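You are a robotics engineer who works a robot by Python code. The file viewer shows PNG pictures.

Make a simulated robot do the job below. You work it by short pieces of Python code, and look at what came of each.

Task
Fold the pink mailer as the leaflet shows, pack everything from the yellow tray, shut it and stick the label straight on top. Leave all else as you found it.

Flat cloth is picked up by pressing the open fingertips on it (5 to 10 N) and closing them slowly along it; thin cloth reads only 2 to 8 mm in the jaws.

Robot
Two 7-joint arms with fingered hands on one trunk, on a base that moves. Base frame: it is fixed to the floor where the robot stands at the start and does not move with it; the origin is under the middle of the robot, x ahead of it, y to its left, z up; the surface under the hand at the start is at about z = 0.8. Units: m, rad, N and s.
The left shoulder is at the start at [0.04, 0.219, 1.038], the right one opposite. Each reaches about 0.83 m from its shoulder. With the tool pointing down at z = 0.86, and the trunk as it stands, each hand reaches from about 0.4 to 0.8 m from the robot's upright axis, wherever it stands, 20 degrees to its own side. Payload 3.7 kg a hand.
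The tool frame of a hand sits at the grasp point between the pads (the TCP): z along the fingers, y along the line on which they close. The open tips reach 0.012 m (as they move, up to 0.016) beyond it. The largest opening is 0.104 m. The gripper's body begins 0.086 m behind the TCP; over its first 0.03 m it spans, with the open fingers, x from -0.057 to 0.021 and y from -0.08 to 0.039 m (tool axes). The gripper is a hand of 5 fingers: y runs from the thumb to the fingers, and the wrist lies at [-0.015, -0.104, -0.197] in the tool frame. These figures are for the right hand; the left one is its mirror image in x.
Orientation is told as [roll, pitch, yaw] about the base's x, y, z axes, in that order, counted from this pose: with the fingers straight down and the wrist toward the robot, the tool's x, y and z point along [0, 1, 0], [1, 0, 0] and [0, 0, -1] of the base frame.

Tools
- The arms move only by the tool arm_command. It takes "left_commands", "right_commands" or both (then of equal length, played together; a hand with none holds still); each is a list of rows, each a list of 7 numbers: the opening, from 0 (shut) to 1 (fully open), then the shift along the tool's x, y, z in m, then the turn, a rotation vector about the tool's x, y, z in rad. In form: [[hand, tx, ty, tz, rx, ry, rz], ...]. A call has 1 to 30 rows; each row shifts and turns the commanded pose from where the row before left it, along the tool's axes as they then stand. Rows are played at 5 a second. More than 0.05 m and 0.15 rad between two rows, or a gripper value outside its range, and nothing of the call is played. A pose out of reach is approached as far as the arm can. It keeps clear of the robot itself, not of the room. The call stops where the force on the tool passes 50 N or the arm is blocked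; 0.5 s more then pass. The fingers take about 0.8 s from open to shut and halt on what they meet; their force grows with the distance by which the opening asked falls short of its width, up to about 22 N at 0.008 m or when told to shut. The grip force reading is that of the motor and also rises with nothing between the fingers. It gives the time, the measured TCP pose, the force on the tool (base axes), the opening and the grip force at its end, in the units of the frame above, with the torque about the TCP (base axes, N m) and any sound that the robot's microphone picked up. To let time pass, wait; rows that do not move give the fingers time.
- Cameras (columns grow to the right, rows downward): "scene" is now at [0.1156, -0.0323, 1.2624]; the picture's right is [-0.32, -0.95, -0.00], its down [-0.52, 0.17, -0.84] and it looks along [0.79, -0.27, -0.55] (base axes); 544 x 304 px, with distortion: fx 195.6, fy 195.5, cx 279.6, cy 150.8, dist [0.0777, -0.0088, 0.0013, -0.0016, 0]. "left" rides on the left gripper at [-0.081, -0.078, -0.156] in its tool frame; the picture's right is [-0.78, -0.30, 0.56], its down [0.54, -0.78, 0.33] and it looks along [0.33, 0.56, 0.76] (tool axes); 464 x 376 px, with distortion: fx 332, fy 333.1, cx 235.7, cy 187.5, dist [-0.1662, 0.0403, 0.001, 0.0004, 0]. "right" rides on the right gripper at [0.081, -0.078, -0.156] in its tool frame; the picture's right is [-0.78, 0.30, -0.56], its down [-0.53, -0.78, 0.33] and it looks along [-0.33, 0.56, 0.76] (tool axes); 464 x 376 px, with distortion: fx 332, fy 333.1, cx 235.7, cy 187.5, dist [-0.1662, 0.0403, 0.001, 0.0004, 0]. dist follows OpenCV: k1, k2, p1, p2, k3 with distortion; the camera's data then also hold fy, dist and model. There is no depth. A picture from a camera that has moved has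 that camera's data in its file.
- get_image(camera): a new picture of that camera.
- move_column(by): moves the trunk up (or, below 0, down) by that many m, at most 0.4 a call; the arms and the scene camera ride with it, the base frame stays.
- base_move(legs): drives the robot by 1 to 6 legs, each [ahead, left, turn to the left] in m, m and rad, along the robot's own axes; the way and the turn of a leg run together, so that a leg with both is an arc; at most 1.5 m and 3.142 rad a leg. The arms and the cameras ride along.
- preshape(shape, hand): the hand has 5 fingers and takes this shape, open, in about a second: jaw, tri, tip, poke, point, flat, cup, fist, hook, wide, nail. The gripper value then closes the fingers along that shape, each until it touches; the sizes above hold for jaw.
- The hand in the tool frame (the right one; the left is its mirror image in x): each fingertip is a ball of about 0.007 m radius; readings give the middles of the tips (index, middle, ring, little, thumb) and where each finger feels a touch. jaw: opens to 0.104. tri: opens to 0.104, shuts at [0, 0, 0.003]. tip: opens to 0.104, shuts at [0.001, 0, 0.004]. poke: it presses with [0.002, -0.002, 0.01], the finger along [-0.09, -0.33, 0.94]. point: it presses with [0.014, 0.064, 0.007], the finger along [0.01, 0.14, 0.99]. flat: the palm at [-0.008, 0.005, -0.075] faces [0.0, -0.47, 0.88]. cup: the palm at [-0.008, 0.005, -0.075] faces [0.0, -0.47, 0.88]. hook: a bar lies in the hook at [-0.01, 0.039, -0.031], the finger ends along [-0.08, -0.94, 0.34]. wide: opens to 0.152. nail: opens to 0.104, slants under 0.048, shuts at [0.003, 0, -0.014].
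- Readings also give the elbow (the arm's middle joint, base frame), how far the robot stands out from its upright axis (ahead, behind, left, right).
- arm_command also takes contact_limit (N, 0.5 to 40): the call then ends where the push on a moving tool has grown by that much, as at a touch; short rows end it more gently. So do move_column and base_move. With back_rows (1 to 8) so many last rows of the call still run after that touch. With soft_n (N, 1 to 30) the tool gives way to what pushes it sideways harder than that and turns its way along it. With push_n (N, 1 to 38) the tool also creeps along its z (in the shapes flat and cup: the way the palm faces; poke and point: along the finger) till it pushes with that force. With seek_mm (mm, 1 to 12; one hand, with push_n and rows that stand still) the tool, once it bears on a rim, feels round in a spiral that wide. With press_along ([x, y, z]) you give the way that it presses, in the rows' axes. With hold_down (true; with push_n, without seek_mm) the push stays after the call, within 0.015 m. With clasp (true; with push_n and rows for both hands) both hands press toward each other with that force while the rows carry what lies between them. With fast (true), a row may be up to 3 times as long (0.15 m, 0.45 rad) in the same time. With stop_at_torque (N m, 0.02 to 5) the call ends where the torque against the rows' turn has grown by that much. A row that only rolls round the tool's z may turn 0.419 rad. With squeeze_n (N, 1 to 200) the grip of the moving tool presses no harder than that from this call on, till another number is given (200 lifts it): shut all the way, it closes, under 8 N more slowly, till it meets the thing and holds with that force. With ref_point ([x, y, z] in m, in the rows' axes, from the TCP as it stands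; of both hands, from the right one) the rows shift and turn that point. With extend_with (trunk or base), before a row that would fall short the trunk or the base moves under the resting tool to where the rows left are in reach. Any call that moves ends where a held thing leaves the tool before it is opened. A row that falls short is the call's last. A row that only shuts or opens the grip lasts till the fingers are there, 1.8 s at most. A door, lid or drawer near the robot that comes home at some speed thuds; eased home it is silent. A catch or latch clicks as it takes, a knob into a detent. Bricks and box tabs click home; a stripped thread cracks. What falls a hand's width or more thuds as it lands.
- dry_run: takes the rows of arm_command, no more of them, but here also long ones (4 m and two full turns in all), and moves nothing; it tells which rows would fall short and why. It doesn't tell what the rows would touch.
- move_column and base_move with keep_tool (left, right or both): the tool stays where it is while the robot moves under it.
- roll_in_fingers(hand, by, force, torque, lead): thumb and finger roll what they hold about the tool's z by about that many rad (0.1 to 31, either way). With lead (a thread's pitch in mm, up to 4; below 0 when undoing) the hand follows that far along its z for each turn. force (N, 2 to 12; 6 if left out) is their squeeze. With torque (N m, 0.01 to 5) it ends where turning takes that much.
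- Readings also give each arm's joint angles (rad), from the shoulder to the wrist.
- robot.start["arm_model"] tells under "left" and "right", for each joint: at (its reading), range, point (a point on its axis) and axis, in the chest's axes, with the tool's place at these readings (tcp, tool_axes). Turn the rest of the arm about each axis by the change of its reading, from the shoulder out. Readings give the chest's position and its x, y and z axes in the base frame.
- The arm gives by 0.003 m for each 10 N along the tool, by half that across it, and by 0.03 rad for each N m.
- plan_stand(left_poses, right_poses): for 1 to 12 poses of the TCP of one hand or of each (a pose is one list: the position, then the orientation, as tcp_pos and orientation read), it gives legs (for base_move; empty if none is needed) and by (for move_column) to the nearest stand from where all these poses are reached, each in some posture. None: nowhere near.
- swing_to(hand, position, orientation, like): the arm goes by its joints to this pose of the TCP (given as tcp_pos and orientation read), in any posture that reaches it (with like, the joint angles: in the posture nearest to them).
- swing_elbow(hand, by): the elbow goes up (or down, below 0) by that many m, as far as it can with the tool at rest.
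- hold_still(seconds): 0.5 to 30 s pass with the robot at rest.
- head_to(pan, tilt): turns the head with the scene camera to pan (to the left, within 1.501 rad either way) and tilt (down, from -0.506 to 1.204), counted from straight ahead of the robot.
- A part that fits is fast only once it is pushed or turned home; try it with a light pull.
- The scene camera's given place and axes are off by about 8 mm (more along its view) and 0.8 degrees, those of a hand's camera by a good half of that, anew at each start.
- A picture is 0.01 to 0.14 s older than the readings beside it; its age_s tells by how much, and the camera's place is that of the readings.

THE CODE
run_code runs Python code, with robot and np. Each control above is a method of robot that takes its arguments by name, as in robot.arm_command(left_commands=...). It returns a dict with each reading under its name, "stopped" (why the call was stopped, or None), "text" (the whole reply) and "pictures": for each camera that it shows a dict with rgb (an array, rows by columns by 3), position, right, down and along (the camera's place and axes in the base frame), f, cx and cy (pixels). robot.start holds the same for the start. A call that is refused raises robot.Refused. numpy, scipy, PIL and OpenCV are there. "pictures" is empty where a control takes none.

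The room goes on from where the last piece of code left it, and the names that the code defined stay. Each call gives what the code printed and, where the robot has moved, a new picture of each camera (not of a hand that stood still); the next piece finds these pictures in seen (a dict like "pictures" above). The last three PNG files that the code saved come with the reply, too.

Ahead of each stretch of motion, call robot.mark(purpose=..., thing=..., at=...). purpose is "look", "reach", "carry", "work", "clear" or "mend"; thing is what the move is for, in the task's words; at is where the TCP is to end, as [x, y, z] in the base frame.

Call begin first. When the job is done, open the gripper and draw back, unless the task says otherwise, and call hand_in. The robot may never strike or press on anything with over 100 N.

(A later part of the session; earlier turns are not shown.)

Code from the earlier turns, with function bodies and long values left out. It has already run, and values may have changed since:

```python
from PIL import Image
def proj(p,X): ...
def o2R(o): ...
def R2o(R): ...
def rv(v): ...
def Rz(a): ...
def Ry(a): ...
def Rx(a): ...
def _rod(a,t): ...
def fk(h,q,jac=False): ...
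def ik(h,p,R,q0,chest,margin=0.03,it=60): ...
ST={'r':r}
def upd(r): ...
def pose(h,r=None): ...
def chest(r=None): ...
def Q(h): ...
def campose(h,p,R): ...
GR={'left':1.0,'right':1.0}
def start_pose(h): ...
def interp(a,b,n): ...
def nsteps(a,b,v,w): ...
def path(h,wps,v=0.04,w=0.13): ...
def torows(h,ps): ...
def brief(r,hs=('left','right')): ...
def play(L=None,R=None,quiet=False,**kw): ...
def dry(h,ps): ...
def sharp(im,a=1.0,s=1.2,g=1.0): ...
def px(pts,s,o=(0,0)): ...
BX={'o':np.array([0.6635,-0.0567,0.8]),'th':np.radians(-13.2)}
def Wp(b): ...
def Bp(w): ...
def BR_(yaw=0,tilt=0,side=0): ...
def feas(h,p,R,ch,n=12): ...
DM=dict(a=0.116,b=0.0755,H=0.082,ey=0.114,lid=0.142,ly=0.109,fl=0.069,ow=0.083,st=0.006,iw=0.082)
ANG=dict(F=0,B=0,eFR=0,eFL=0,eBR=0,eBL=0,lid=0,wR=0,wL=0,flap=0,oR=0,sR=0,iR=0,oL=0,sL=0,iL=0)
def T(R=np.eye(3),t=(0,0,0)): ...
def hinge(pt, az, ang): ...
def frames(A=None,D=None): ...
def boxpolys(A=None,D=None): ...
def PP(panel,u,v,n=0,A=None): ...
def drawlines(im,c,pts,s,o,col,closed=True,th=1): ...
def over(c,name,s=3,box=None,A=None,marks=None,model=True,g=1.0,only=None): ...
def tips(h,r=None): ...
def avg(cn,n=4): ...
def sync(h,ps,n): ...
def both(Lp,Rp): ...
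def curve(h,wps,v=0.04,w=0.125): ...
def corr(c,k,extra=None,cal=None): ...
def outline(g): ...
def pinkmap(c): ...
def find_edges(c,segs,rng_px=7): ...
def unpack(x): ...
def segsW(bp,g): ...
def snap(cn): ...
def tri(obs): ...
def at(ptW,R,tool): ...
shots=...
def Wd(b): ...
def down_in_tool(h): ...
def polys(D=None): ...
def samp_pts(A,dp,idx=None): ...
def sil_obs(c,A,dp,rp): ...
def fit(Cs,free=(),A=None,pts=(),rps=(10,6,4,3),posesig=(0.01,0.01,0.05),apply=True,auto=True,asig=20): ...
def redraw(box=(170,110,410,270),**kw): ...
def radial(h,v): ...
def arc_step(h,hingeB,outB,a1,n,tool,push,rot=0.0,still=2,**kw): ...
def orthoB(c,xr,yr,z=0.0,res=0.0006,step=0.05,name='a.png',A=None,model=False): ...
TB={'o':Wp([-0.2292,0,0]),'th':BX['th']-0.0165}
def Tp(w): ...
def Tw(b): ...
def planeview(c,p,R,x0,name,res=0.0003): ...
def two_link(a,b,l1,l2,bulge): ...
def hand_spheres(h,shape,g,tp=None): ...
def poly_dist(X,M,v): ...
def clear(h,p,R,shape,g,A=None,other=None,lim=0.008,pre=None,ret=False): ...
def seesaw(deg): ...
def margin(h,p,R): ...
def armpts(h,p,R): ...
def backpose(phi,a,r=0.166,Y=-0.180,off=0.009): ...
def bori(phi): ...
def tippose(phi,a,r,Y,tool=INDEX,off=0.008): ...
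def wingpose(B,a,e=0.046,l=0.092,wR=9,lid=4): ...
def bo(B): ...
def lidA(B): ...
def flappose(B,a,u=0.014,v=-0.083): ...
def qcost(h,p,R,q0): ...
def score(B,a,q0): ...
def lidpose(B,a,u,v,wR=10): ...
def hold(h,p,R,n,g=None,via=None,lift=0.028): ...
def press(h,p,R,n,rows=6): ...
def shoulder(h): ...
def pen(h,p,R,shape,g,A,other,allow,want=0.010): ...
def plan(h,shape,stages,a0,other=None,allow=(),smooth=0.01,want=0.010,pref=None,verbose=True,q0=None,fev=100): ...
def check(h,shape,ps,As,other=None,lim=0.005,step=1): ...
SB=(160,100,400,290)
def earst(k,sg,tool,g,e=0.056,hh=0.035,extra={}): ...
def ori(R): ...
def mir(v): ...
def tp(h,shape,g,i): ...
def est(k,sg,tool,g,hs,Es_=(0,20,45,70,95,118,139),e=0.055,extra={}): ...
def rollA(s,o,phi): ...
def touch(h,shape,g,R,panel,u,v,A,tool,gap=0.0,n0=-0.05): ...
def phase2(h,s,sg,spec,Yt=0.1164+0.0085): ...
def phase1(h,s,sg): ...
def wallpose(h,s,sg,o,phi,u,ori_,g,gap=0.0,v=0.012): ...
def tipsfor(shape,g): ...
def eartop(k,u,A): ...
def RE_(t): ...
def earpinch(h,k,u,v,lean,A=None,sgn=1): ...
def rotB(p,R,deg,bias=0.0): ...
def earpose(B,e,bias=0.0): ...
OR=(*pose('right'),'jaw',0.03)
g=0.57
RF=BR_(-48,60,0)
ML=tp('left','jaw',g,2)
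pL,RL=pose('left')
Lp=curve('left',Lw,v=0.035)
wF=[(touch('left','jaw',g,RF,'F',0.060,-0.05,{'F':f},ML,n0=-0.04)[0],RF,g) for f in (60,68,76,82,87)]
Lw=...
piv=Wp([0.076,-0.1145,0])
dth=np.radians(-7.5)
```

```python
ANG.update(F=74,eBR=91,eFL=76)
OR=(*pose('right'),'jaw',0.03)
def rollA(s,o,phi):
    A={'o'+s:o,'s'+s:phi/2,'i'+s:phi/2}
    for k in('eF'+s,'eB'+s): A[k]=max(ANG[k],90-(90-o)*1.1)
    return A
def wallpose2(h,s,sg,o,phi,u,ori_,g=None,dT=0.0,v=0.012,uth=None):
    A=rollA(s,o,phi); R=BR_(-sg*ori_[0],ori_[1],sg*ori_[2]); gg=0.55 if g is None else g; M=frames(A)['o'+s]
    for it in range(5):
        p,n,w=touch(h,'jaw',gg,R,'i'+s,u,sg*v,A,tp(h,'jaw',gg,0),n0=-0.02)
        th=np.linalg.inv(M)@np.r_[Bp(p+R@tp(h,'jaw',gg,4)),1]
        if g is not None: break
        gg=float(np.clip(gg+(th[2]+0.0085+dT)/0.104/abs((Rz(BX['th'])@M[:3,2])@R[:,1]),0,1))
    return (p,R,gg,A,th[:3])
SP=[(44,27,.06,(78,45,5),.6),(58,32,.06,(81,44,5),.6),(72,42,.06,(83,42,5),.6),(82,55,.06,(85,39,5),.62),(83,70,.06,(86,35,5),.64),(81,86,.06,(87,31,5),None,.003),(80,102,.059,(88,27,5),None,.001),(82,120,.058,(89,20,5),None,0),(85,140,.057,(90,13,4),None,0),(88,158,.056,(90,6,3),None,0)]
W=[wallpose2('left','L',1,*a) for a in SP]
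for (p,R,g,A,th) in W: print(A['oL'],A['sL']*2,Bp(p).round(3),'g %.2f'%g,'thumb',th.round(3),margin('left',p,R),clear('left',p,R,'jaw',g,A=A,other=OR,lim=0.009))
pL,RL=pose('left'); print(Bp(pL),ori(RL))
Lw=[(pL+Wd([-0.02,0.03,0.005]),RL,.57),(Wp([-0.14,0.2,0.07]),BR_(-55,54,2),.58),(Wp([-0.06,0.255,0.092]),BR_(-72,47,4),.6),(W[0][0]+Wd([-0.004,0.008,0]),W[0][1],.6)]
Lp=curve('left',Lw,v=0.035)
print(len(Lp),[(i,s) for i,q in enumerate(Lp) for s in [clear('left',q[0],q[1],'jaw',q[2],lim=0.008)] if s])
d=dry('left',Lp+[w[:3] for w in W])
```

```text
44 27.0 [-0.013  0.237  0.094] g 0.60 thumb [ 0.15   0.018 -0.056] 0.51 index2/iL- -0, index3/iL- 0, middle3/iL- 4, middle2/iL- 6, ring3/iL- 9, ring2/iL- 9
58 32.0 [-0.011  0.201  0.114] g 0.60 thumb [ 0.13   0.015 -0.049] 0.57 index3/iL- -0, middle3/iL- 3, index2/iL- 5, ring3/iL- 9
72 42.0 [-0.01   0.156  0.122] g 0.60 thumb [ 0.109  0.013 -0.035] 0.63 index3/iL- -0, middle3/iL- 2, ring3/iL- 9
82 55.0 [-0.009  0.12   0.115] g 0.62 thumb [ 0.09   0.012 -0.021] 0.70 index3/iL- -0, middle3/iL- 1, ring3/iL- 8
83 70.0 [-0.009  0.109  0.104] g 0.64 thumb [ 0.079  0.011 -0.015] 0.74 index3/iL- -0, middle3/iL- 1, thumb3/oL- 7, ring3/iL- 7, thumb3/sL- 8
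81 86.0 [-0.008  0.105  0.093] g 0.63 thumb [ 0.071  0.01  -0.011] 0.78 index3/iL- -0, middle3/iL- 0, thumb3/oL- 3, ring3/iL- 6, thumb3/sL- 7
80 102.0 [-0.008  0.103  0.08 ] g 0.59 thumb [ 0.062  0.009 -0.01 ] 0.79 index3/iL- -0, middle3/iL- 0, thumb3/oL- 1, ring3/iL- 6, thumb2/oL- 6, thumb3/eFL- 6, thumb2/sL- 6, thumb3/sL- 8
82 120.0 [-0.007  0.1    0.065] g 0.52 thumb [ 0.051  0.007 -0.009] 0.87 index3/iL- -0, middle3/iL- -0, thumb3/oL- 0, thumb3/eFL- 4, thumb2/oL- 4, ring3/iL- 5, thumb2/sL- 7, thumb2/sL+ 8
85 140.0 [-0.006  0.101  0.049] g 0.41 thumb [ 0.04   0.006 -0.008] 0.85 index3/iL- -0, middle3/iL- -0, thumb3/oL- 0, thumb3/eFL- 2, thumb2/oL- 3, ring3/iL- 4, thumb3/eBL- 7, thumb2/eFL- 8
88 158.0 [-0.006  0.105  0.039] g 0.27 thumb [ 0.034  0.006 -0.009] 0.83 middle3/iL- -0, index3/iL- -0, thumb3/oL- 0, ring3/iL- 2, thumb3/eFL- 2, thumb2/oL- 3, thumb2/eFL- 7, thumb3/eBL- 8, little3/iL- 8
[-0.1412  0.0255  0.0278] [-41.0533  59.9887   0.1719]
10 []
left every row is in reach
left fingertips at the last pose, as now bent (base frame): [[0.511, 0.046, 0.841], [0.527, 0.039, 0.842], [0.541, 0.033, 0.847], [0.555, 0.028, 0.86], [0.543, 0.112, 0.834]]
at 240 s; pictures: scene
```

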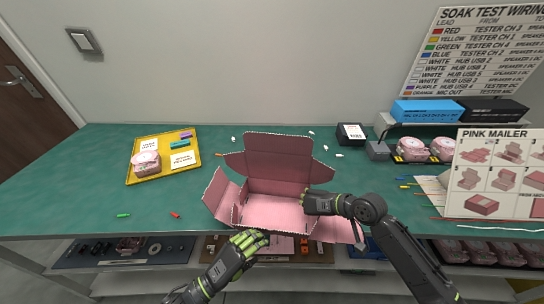

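```python
robot.mark(purpose='reach',thing='left side wall of the pink mailer',at=W[0][0].tolist())
r=play(L=Lp,quiet=True)
robot.mark(purpose='work',thing='left side wall and inner wall of the pink mailer',at=W[4][0].tolist())
r=play(L=curve('left',[w[:3] for w in W[:5]],v=0.016))
shots(A=W[4][3])
```

```text
t 245.8 stopped: None
  left [0.5299 0.0834 0.9073] [ 0.084 -0.61  -1.864] F [0.3, 1.3, 1.0] T [-0.06, 0.02, 0.01] w 0.0677 ff 0.0
  > left_touch: [[-0.0101, 0.0453, 0.0119], -, -, -, -]
  > right_touch: [[0.0059, 0.0026, 0.004], [-0.0095, 0.0012, 0.0029], [-0.0266, -0.0008, -0.0009], -, [0.0007, -0.0016, 0.0027]]
  > left joints allow a turn about the tool's z of: [6.283, -0.873]
at 246 s; pictures: scene, left, a.png, b.png, c.png
```

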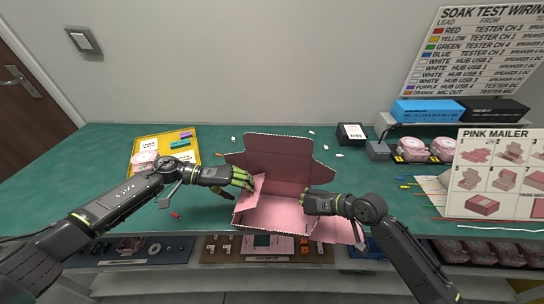

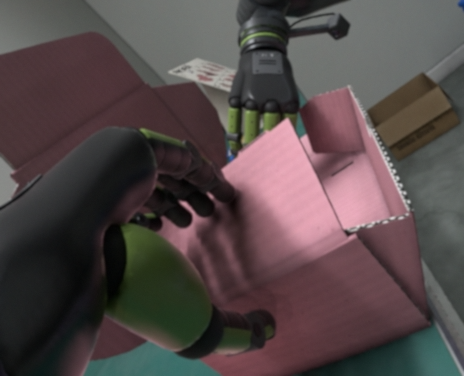

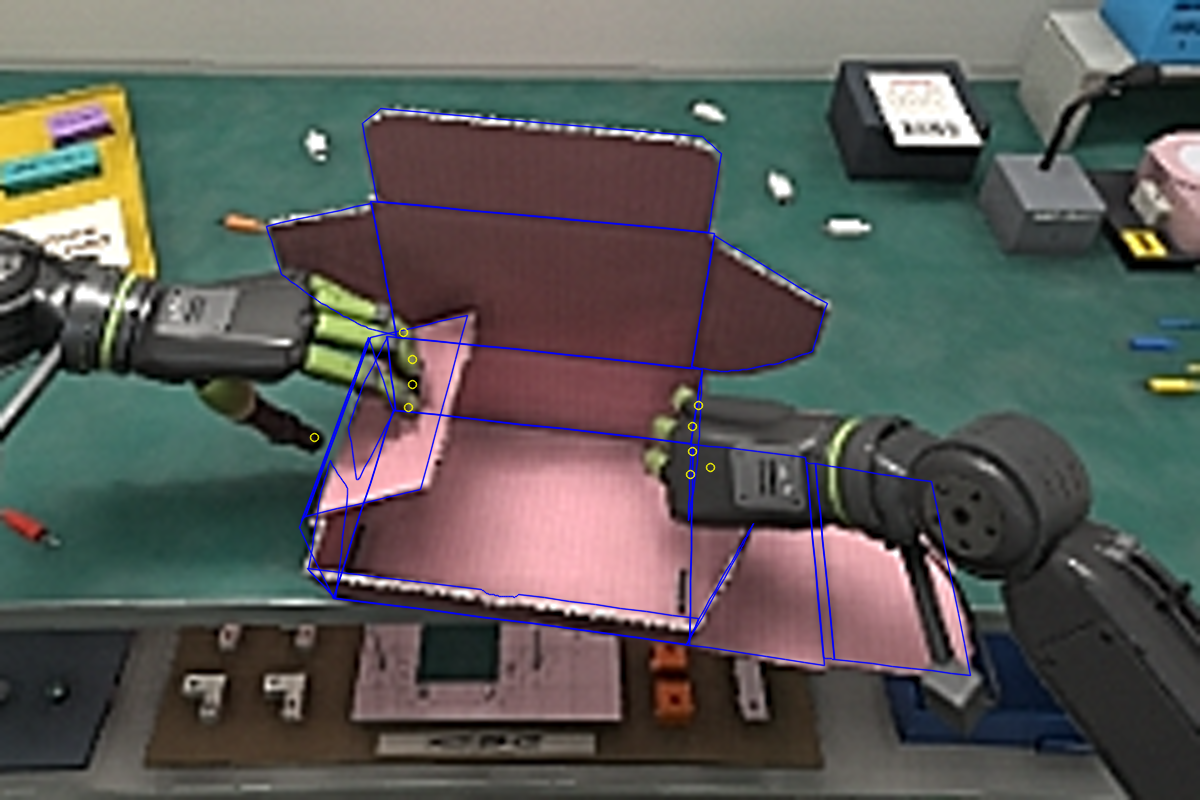

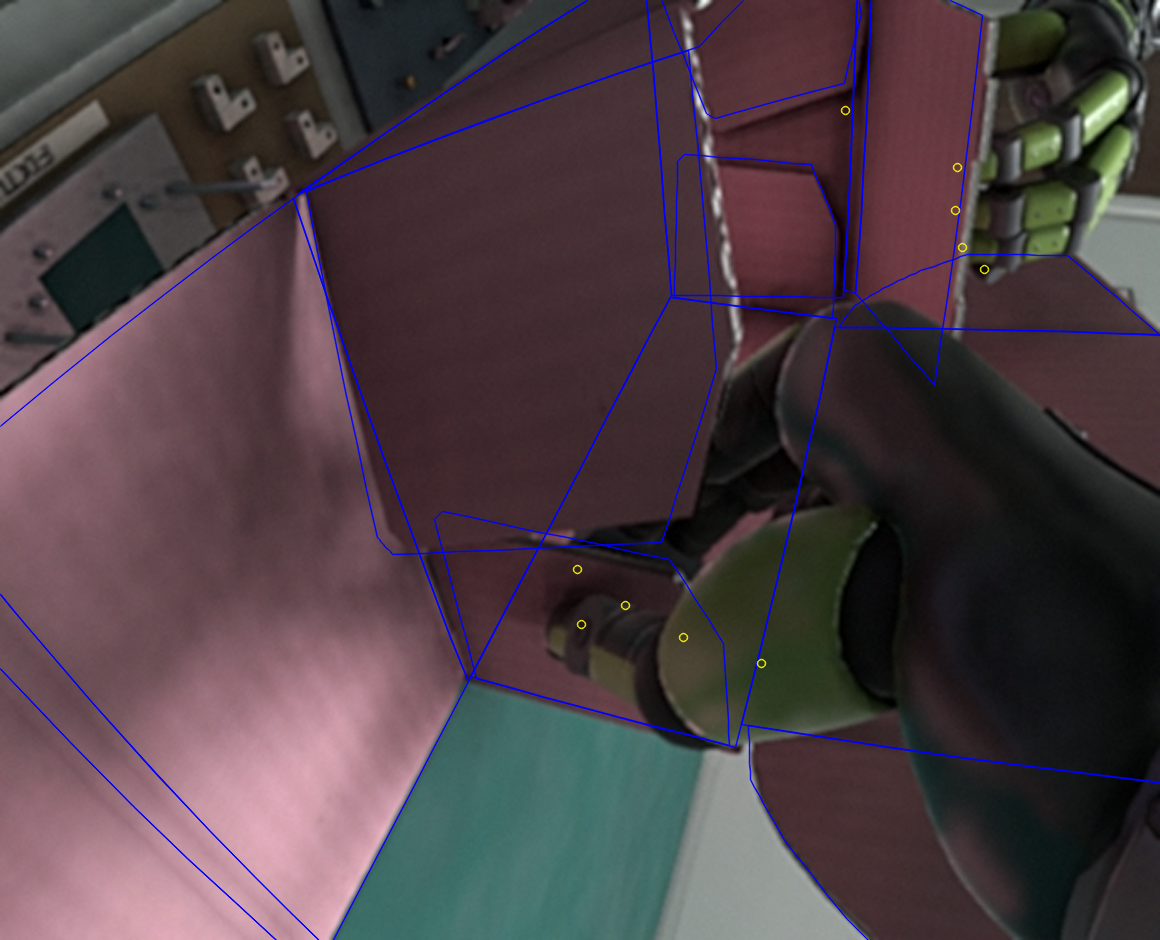

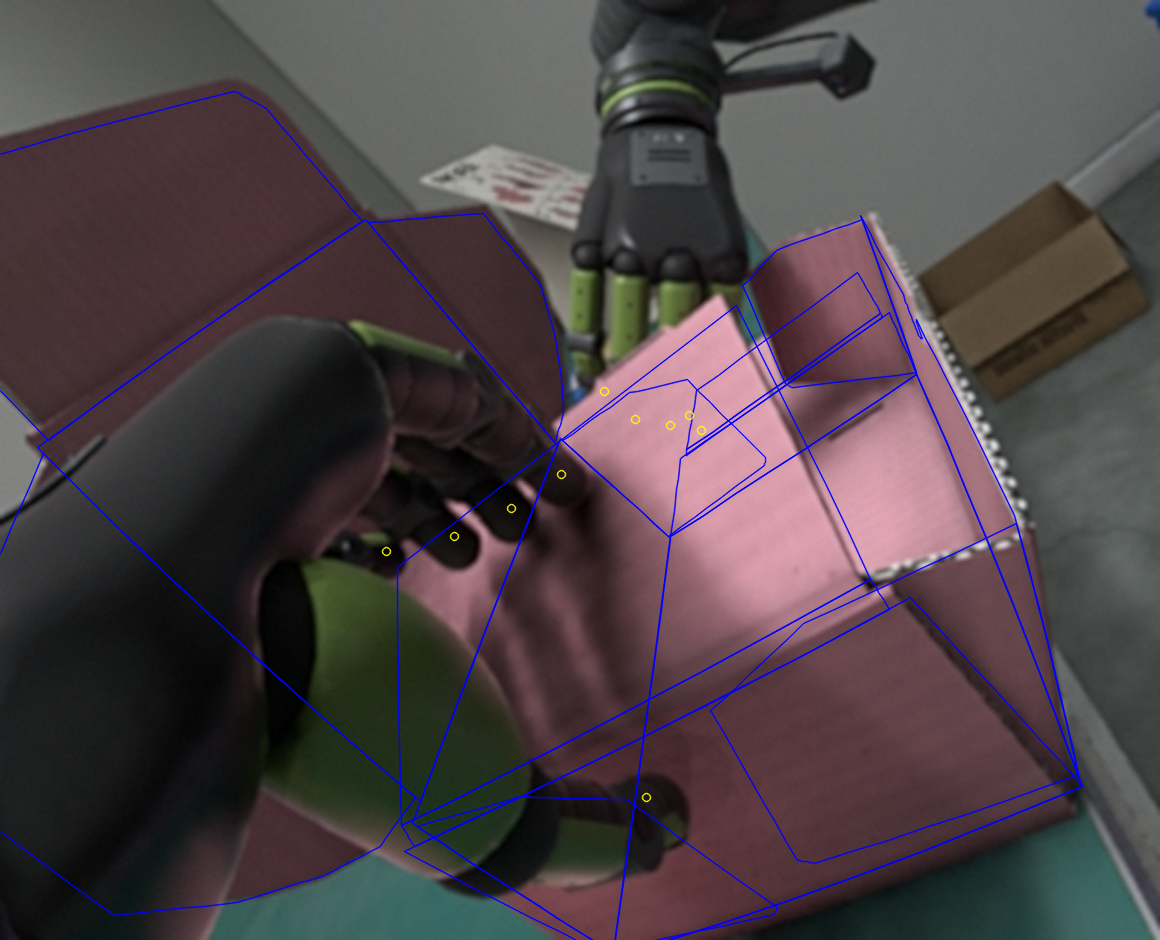

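```python
SP=[(84,74,.054,(86,34,5),.62),(81,90,.053,(87,30,5),None,.002),(80,104,.053,(88,26,5),None,.001),(81,120,.053,(89,20,5),None,0),(84,140,.053,(90,13,4),None,0),(87,158,.053,(90,6,3),None,0)]
W2=[wallpose2('left','L',1,*a) for a in SP]
for (p,R,g,A,th) in W2: print(A['oL'],A['sL']*2,Bp(p).round(3),'g %.2f'%g,'thumb',th.round(3))
print(Bp(pose('left')[0]))
r=play(L=curve('left',[w[:3] for w in W2[:4]],v=0.008),contact_limit=10)
shots(A=W2[3][3])
```

```text
84 74.0 [-0.009  0.11   0.098] g 0.62 thumb [ 0.075  0.011 -0.017]
81 90.0 [-0.008  0.108  0.09 ] g 0.55 thumb [ 0.071  0.009 -0.01 ]
80 104.0 [-0.007  0.106  0.08 ] g 0.53 thumb [ 0.064  0.008 -0.009]
81 120.0 [-0.007  0.104  0.068] g 0.48 thumb [ 0.056  0.007 -0.009]
84 140.0 [-0.006  0.103  0.053] g 0.38 thumb [ 0.045  0.006 -0.009]
87 158.0 [-0.006  0.106  0.043] g 0.26 thumb [ 0.037  0.006 -0.009]
[-0.0081  0.1079  0.1054]
  off left [0.001  0.0037 0.0201] 0.137
t 247.7 stopped: stopped in row 5 (left hand): the force on the tool changed by as much as was asked; the commanded pose now lies on the row's line, as far along as the tool got
  left [0.5305 0.0826 0.8904] [ 0.09  -0.484 -1.893] F [-0.2, 0.4, 4.0] T [-0.15, 0.07, 0.0] w 0.0445 ff 6.5
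  > left_touch: [[-0.0099, 0.0321, 0.0122], [0.0071, 0.0291, 0.0126], -, -, [-0.0012, -0.0185, 0.0045]]
  > right_touch: [[0.0056, 0.003, 0.0045], [-0.0108, 0.0007, 0.003], [-0.0261, -0.0015, -0.0008], -, [-0.0004, -0.0014, 0.0034]]
  > left joints allow a turn about the tool's z of: [6.283, -0.698]
  > stopped in row 5 (left hand): the force on the tool changed by as much as was asked; the commanded pose now lies on the row's line, as far along as the tool got
at 248 s; pictures: scene, left, a.png, b.png, c.png
```

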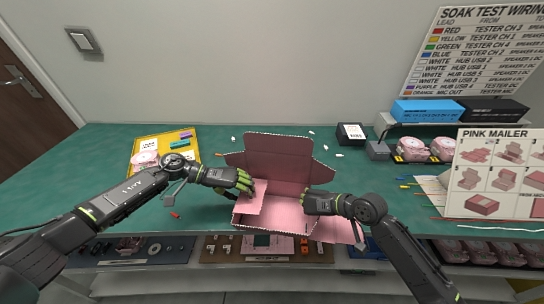

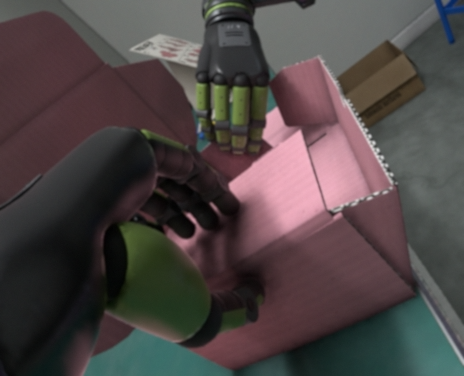

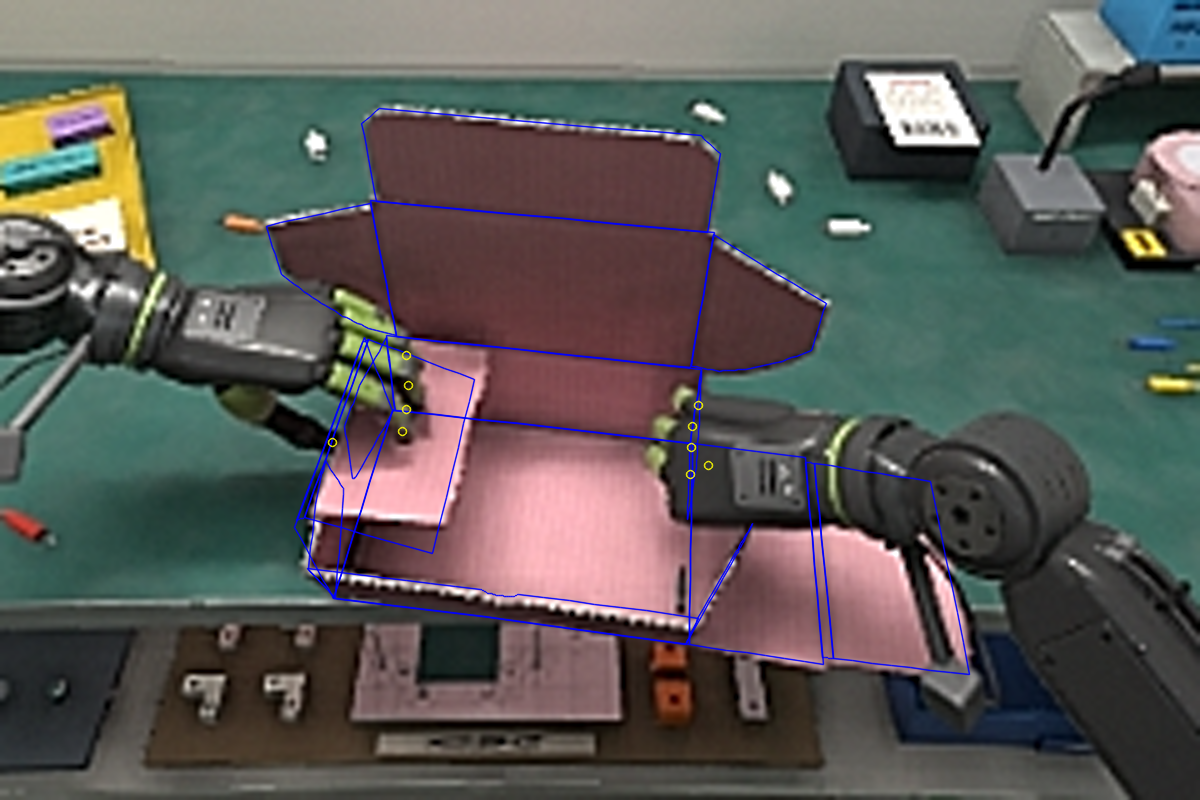

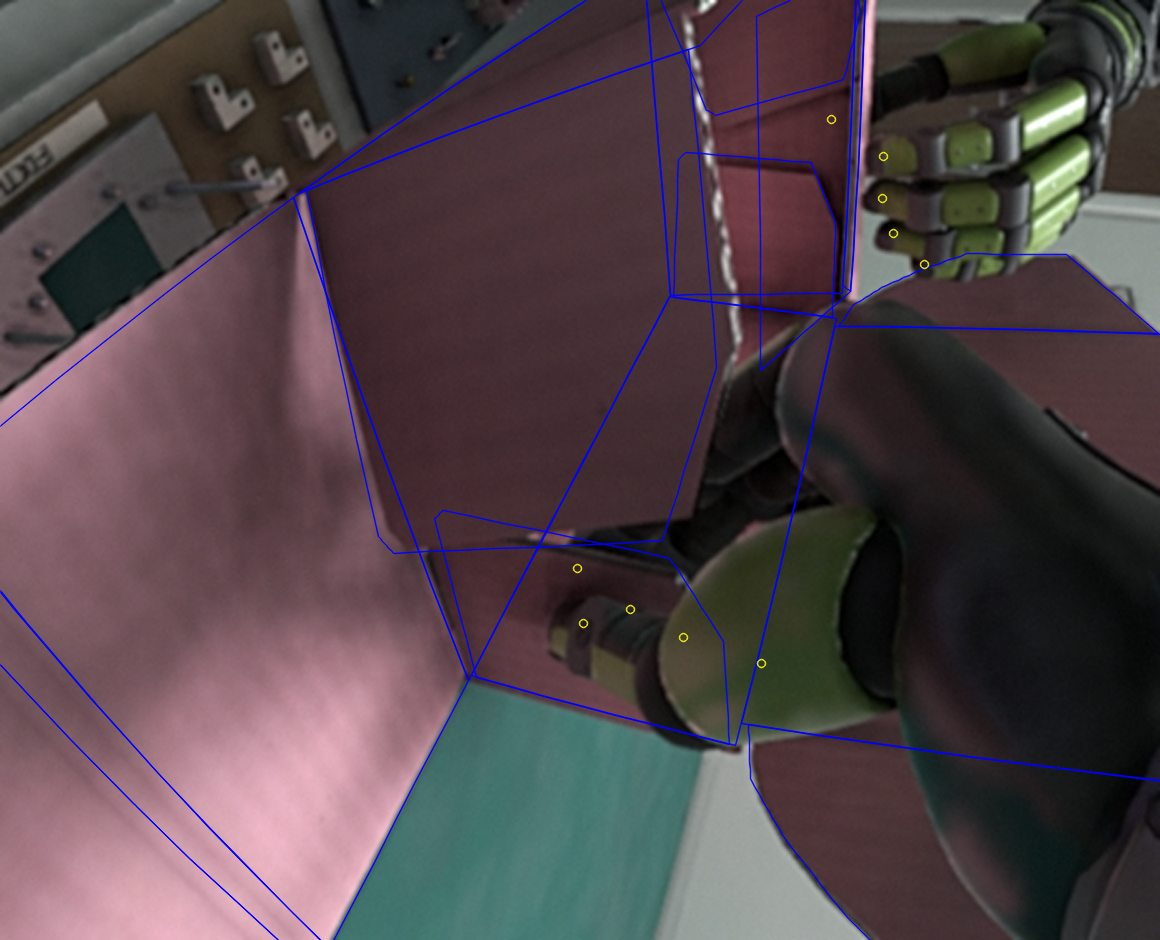

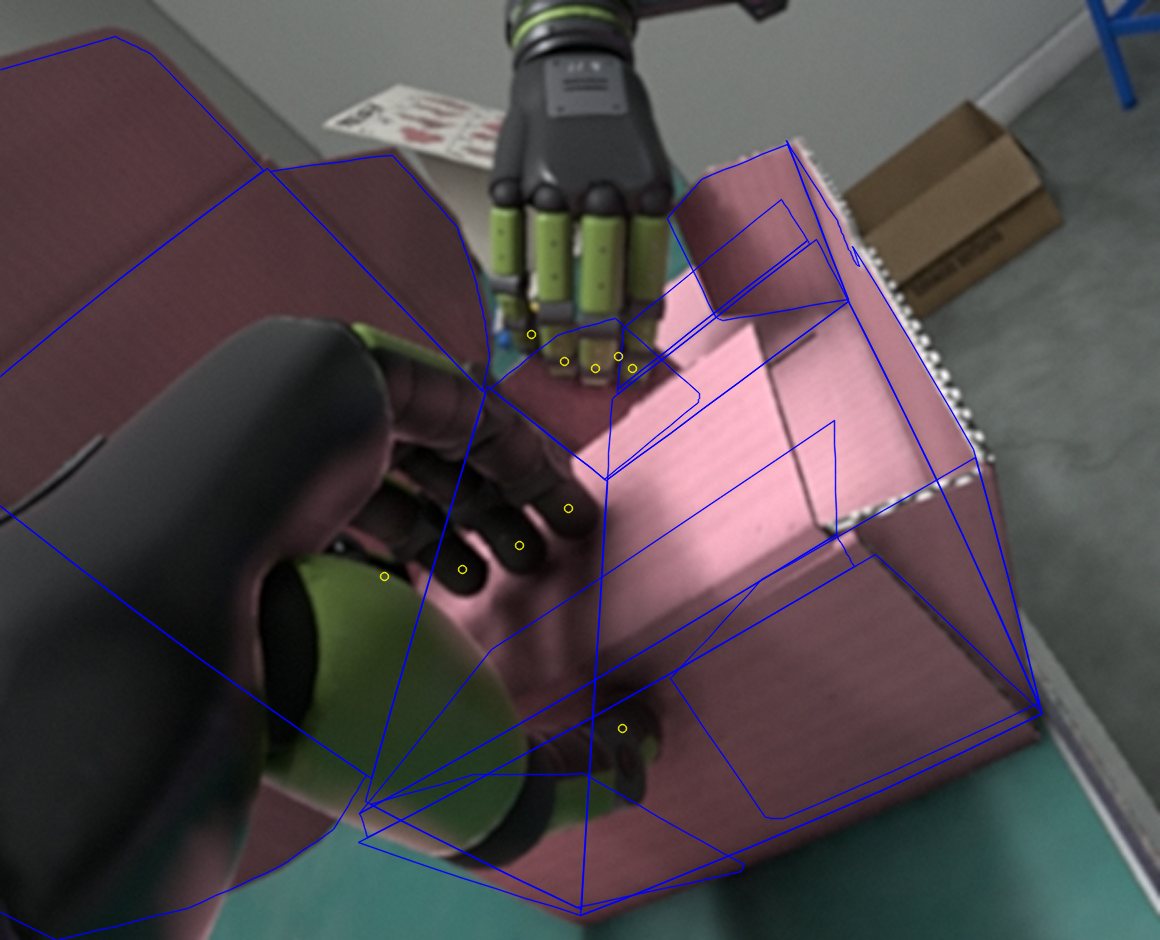

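```python
GR['left']=0.48
cl=avg('left',5); cr=avg('right',5); cs=avg('scene',5)
def crop(c,box,s,name,gain=1.0):
    im=np.clip(c['rgb'][box[1]:box[3],box[0]:box[2]].astype(float)*gain,0,255).astype(np.uint8)
    Image.fromarray(im).resize(((box[2]-box[0])*s,(box[3]-box[1])*s),Image.BICUBIC).save(name)
crop(cl,(280,150,420,300),8,'a.png',1.3); crop(cr,(265,0,385,140),8,'b.png',1.8); crop(cs,(210,155,270,230),14,'c.png',1.1)
print(ST['r']['text'][:1500])
```

```text
t: 247.7
left_tcp_pos: [0.5305, 0.0826, 0.8904]
left_orientation: [0.09, -0.484, -1.893]
left_force: [-0.2, 0.4, 4.0]
left_torque: [-0.15, 0.07, 0.0]
left_grip_width: 0.0445
left_finger_force: 6.5
left_shape: jaw
left_fingertips: [[-0.0062, 0.0313, 0.0036], [0.0108, 0.0307, 0.0044], [0.0268, 0.0318, 0.0001], [0.0425, 0.0352, -0.0118], [-0.0013, -0.0245, 0.0022]]
left_touch: [[-0.0099, 0.0321, 0.0122], [0.0071, 0.0291, 0.0126], -, -, [-0.0012, -0.0185, 0.0045]]
left_joint angles: [0.869, 0.738, -1.037, 1.328, -0.927, 1.108, 1.59]
left_elbow: [0.3521, 0.4332, 1.0569]
right_tcp_pos: [0.4788, -0.139, 0.8515]
right_orientation: [-0.752, 0.0, 1.4]
right_force: [-0.7, 0.5, 2.7]
right_torque: [-0.01, 0.02, 0.02]
right_grip_width: 0.0002
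right_finger_force: 22.3
right_shape: jaw
right_fingertips: [[0.0057, 0.0068, 0.0041], [-0.012, 0.0051, 0.004], [-0.0267, 0.0043, -0.0001], [-0.0418, 0.0022, -0.0134], [0.0002, -0.0058, 0.0023]]
right_touch: [[0.0056, 0.003, 0.0045], [-0.0108, 0.0007, 0.003], [-0.0261, -0.0015, -0.0008], -, [-0.0004, -0.0014, 0.0034]]
right_joint angles: [0.222, 0.471, -0.41, 1.908, 0.89, -0.995, -1.405]
right_elbow: [0.0622, -0.2998, 0.932]
left joints allow a turn about the tool's z of: [6.283, -0.698]
trunk travel left (down, up): [-0.443, 0.028]
robot x, y, heading: [0.0265, 0.0751, -0.229]
stands out: [0.544, 0.312, 0.496, 0.429]
chest position: [0.0291, 0.0765, 1.2059]
chest axes: [[0.9738, -0.2275, -0.0011], [0.2275, 0.9738, -0.0004], [0.0012, 0.0001, 1.0]]
hea
at 248 s; pictures: a.png, b.png, c.png
```

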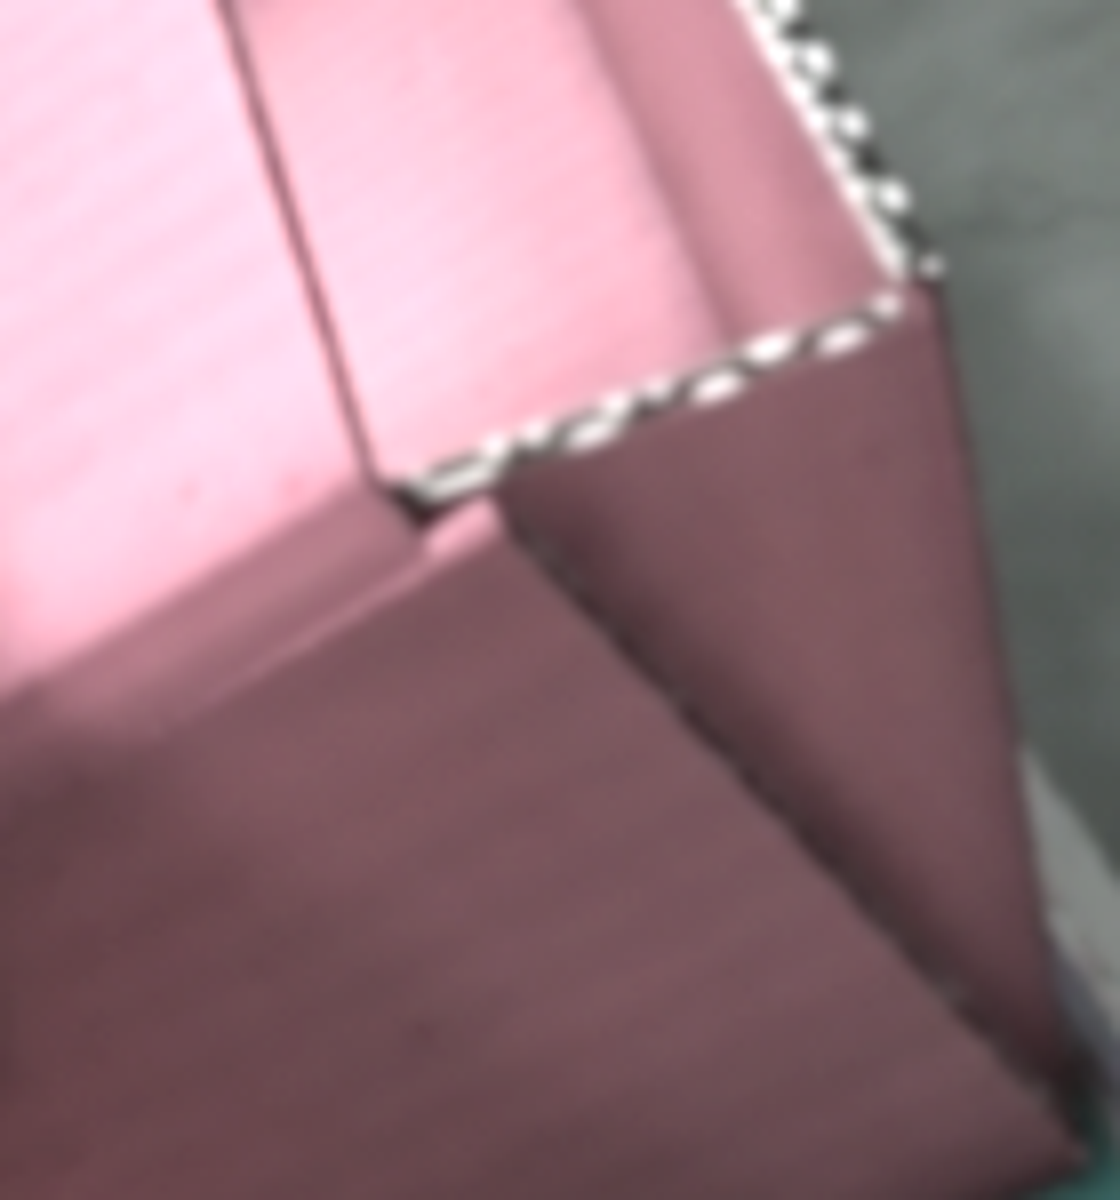

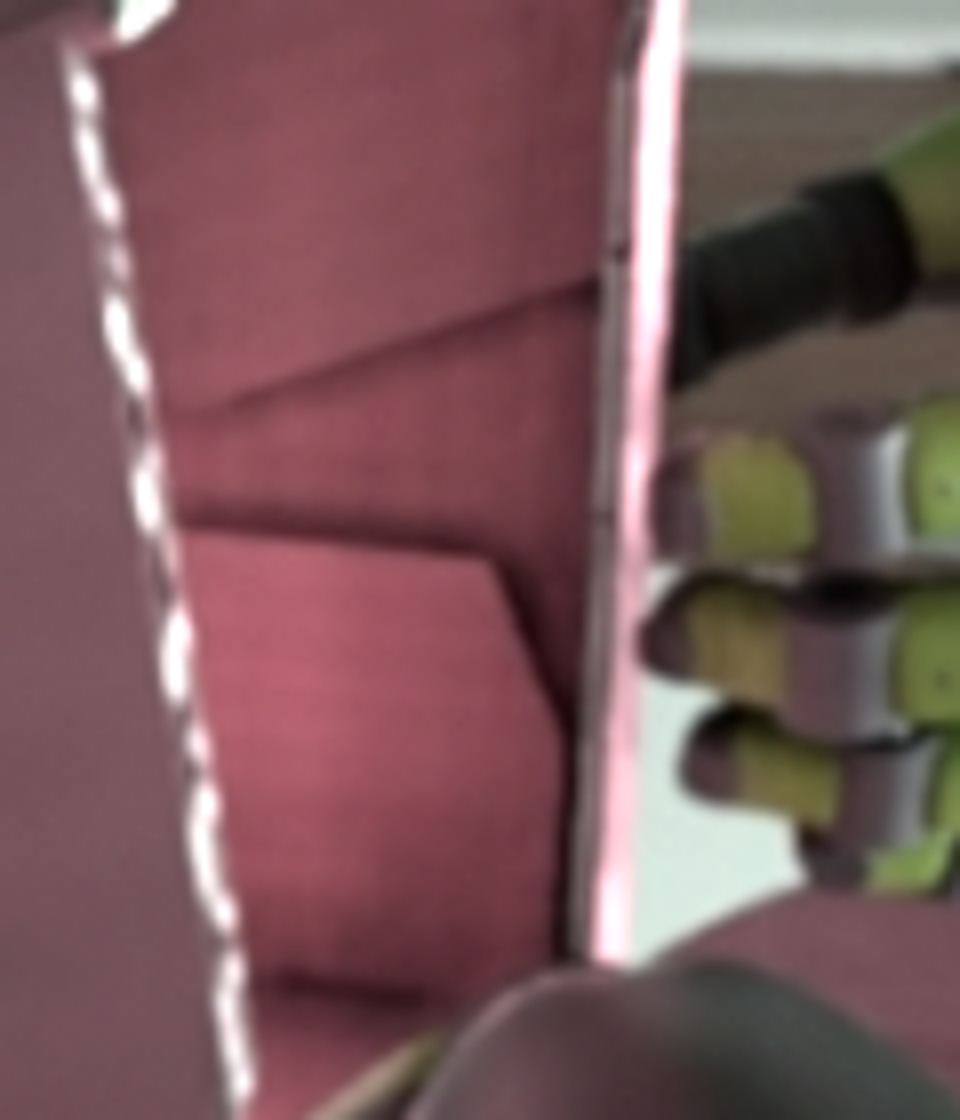

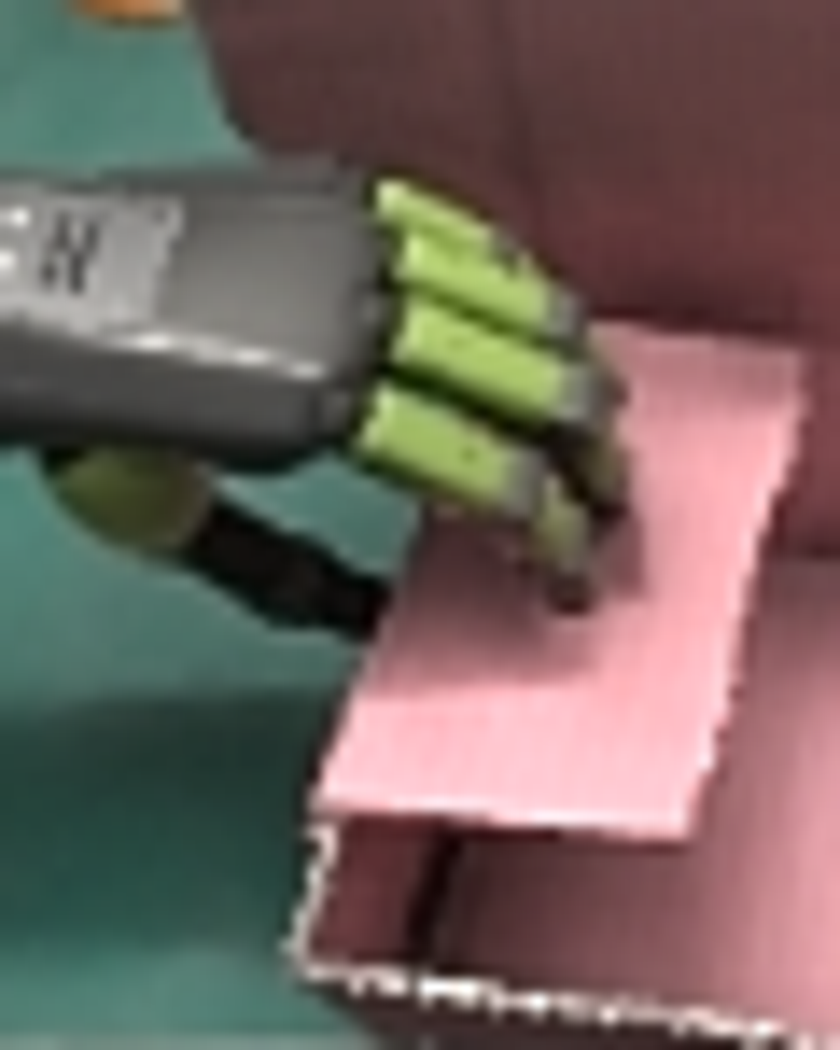

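```python
SP=[(89,84,.058,(87,30,5),None,.002),(90,90,.062,(88,27,5),None,.001),(90,100,.062,(88,24,5),None,.001),(90,110,.061,(89,21,5),None,.001),(90,122,.06,(89,17,4),None,0.001),(90,135,.059,(90,13,4),None,0),(90,148,.058,(90,9,3),None,0),(90,160,.058,(90,5,3),None,0),(90,170,.058,(90,2,2),None,0)]
DM['ow']=0.0845
W3=[wallpose2('left','L',1,*a) for a in SP]
for (p,R,g,A,th) in W3: print(A['oL'],A['sL']*2,Bp(p).round(4),'g %.2f'%g,'thumb',th.round(3))
print(Bp(pose('left')[0]))
def contacts(h):
    p,R=pose(h); t=ST['r'].get(h+'_touch')
    return [None if (x is None or isinstance(x,str) or len(x)<3) else Bp(p+R@np.array(x)).round(4).tolist() for x in t] if t is not None else None
r=play(L=path('left',[W3[0][:3]+(0.005,),W3[1][:3]+(0.004,),W3[2][:3]+(0.003,)])); print(contacts('left'))
shots(A=W3[2][3])
```

```text
89 84.0 [-0.0083  0.0938  0.0884] g 0.63 thumb [ 0.065  0.01  -0.01 ]
90 90.0 [-0.0077  0.089   0.0822] g 0.67 thumb [ 0.06   0.009 -0.009]
90 100.0 [-0.0077  0.0884  0.0732] g 0.66 thumb [ 0.053  0.009 -0.01 ]
90 110.0 [-0.007   0.0893  0.0651] g 0.62 thumb [ 0.047  0.007 -0.009]
90 122.0 [-0.0069  0.0914  0.0565] g 0.55 thumb [ 0.042  0.007 -0.009]
90 135.0 [-0.0063  0.0944  0.0484] g 0.46 thumb [ 0.038  0.006 -0.009]
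90 148.0 [-0.0062  0.099   0.0418] g 0.36 thumb [ 0.034  0.006 -0.008]
90 160.0 [-0.0062  0.1038  0.0367] g 0.26 thumb [ 0.031  0.006 -0.009]
90 170.0 [-0.0061  0.1083  0.0334] g 0.17 thumb [ 0.029  0.006 -0.008]
[-0.0072  0.1074  0.0885]
  off left [-0.0003  0.0016  0.0069] 0.022
t 250.0 stopped: None
  left [0.523  0.0667 0.8821] [ 0.094 -0.438 -1.893] F [0.9, 5.8, 14.9] T [-0.66, 0.11, -0.01] w 0.0689 ff 3.2
  > left_touch: [[-0.0063, 0.0428, 0.0091], [0.0069, 0.045, 0.0108], -, -, [-0.0012, -0.0346, 0.0055]]
  > right_touch: [[0.006, 0.0028, 0.0039], [-0.0104, 0.0008, 0.0025], [-0.0262, -0.0009, -0.0012], -, [-0.0004, -0.0013, 0.0032]]
  > left joints allow a turn about the tool's z of: [6.283, -0.698]
[[-0.0123, 0.0468, 0.0896], [0.0011, 0.0452, 0.0901], None, None, [-0.0104, 0.1188, 0.0604]]
at 250 s; pictures: scene, left, a.png, b.png, c.png
```

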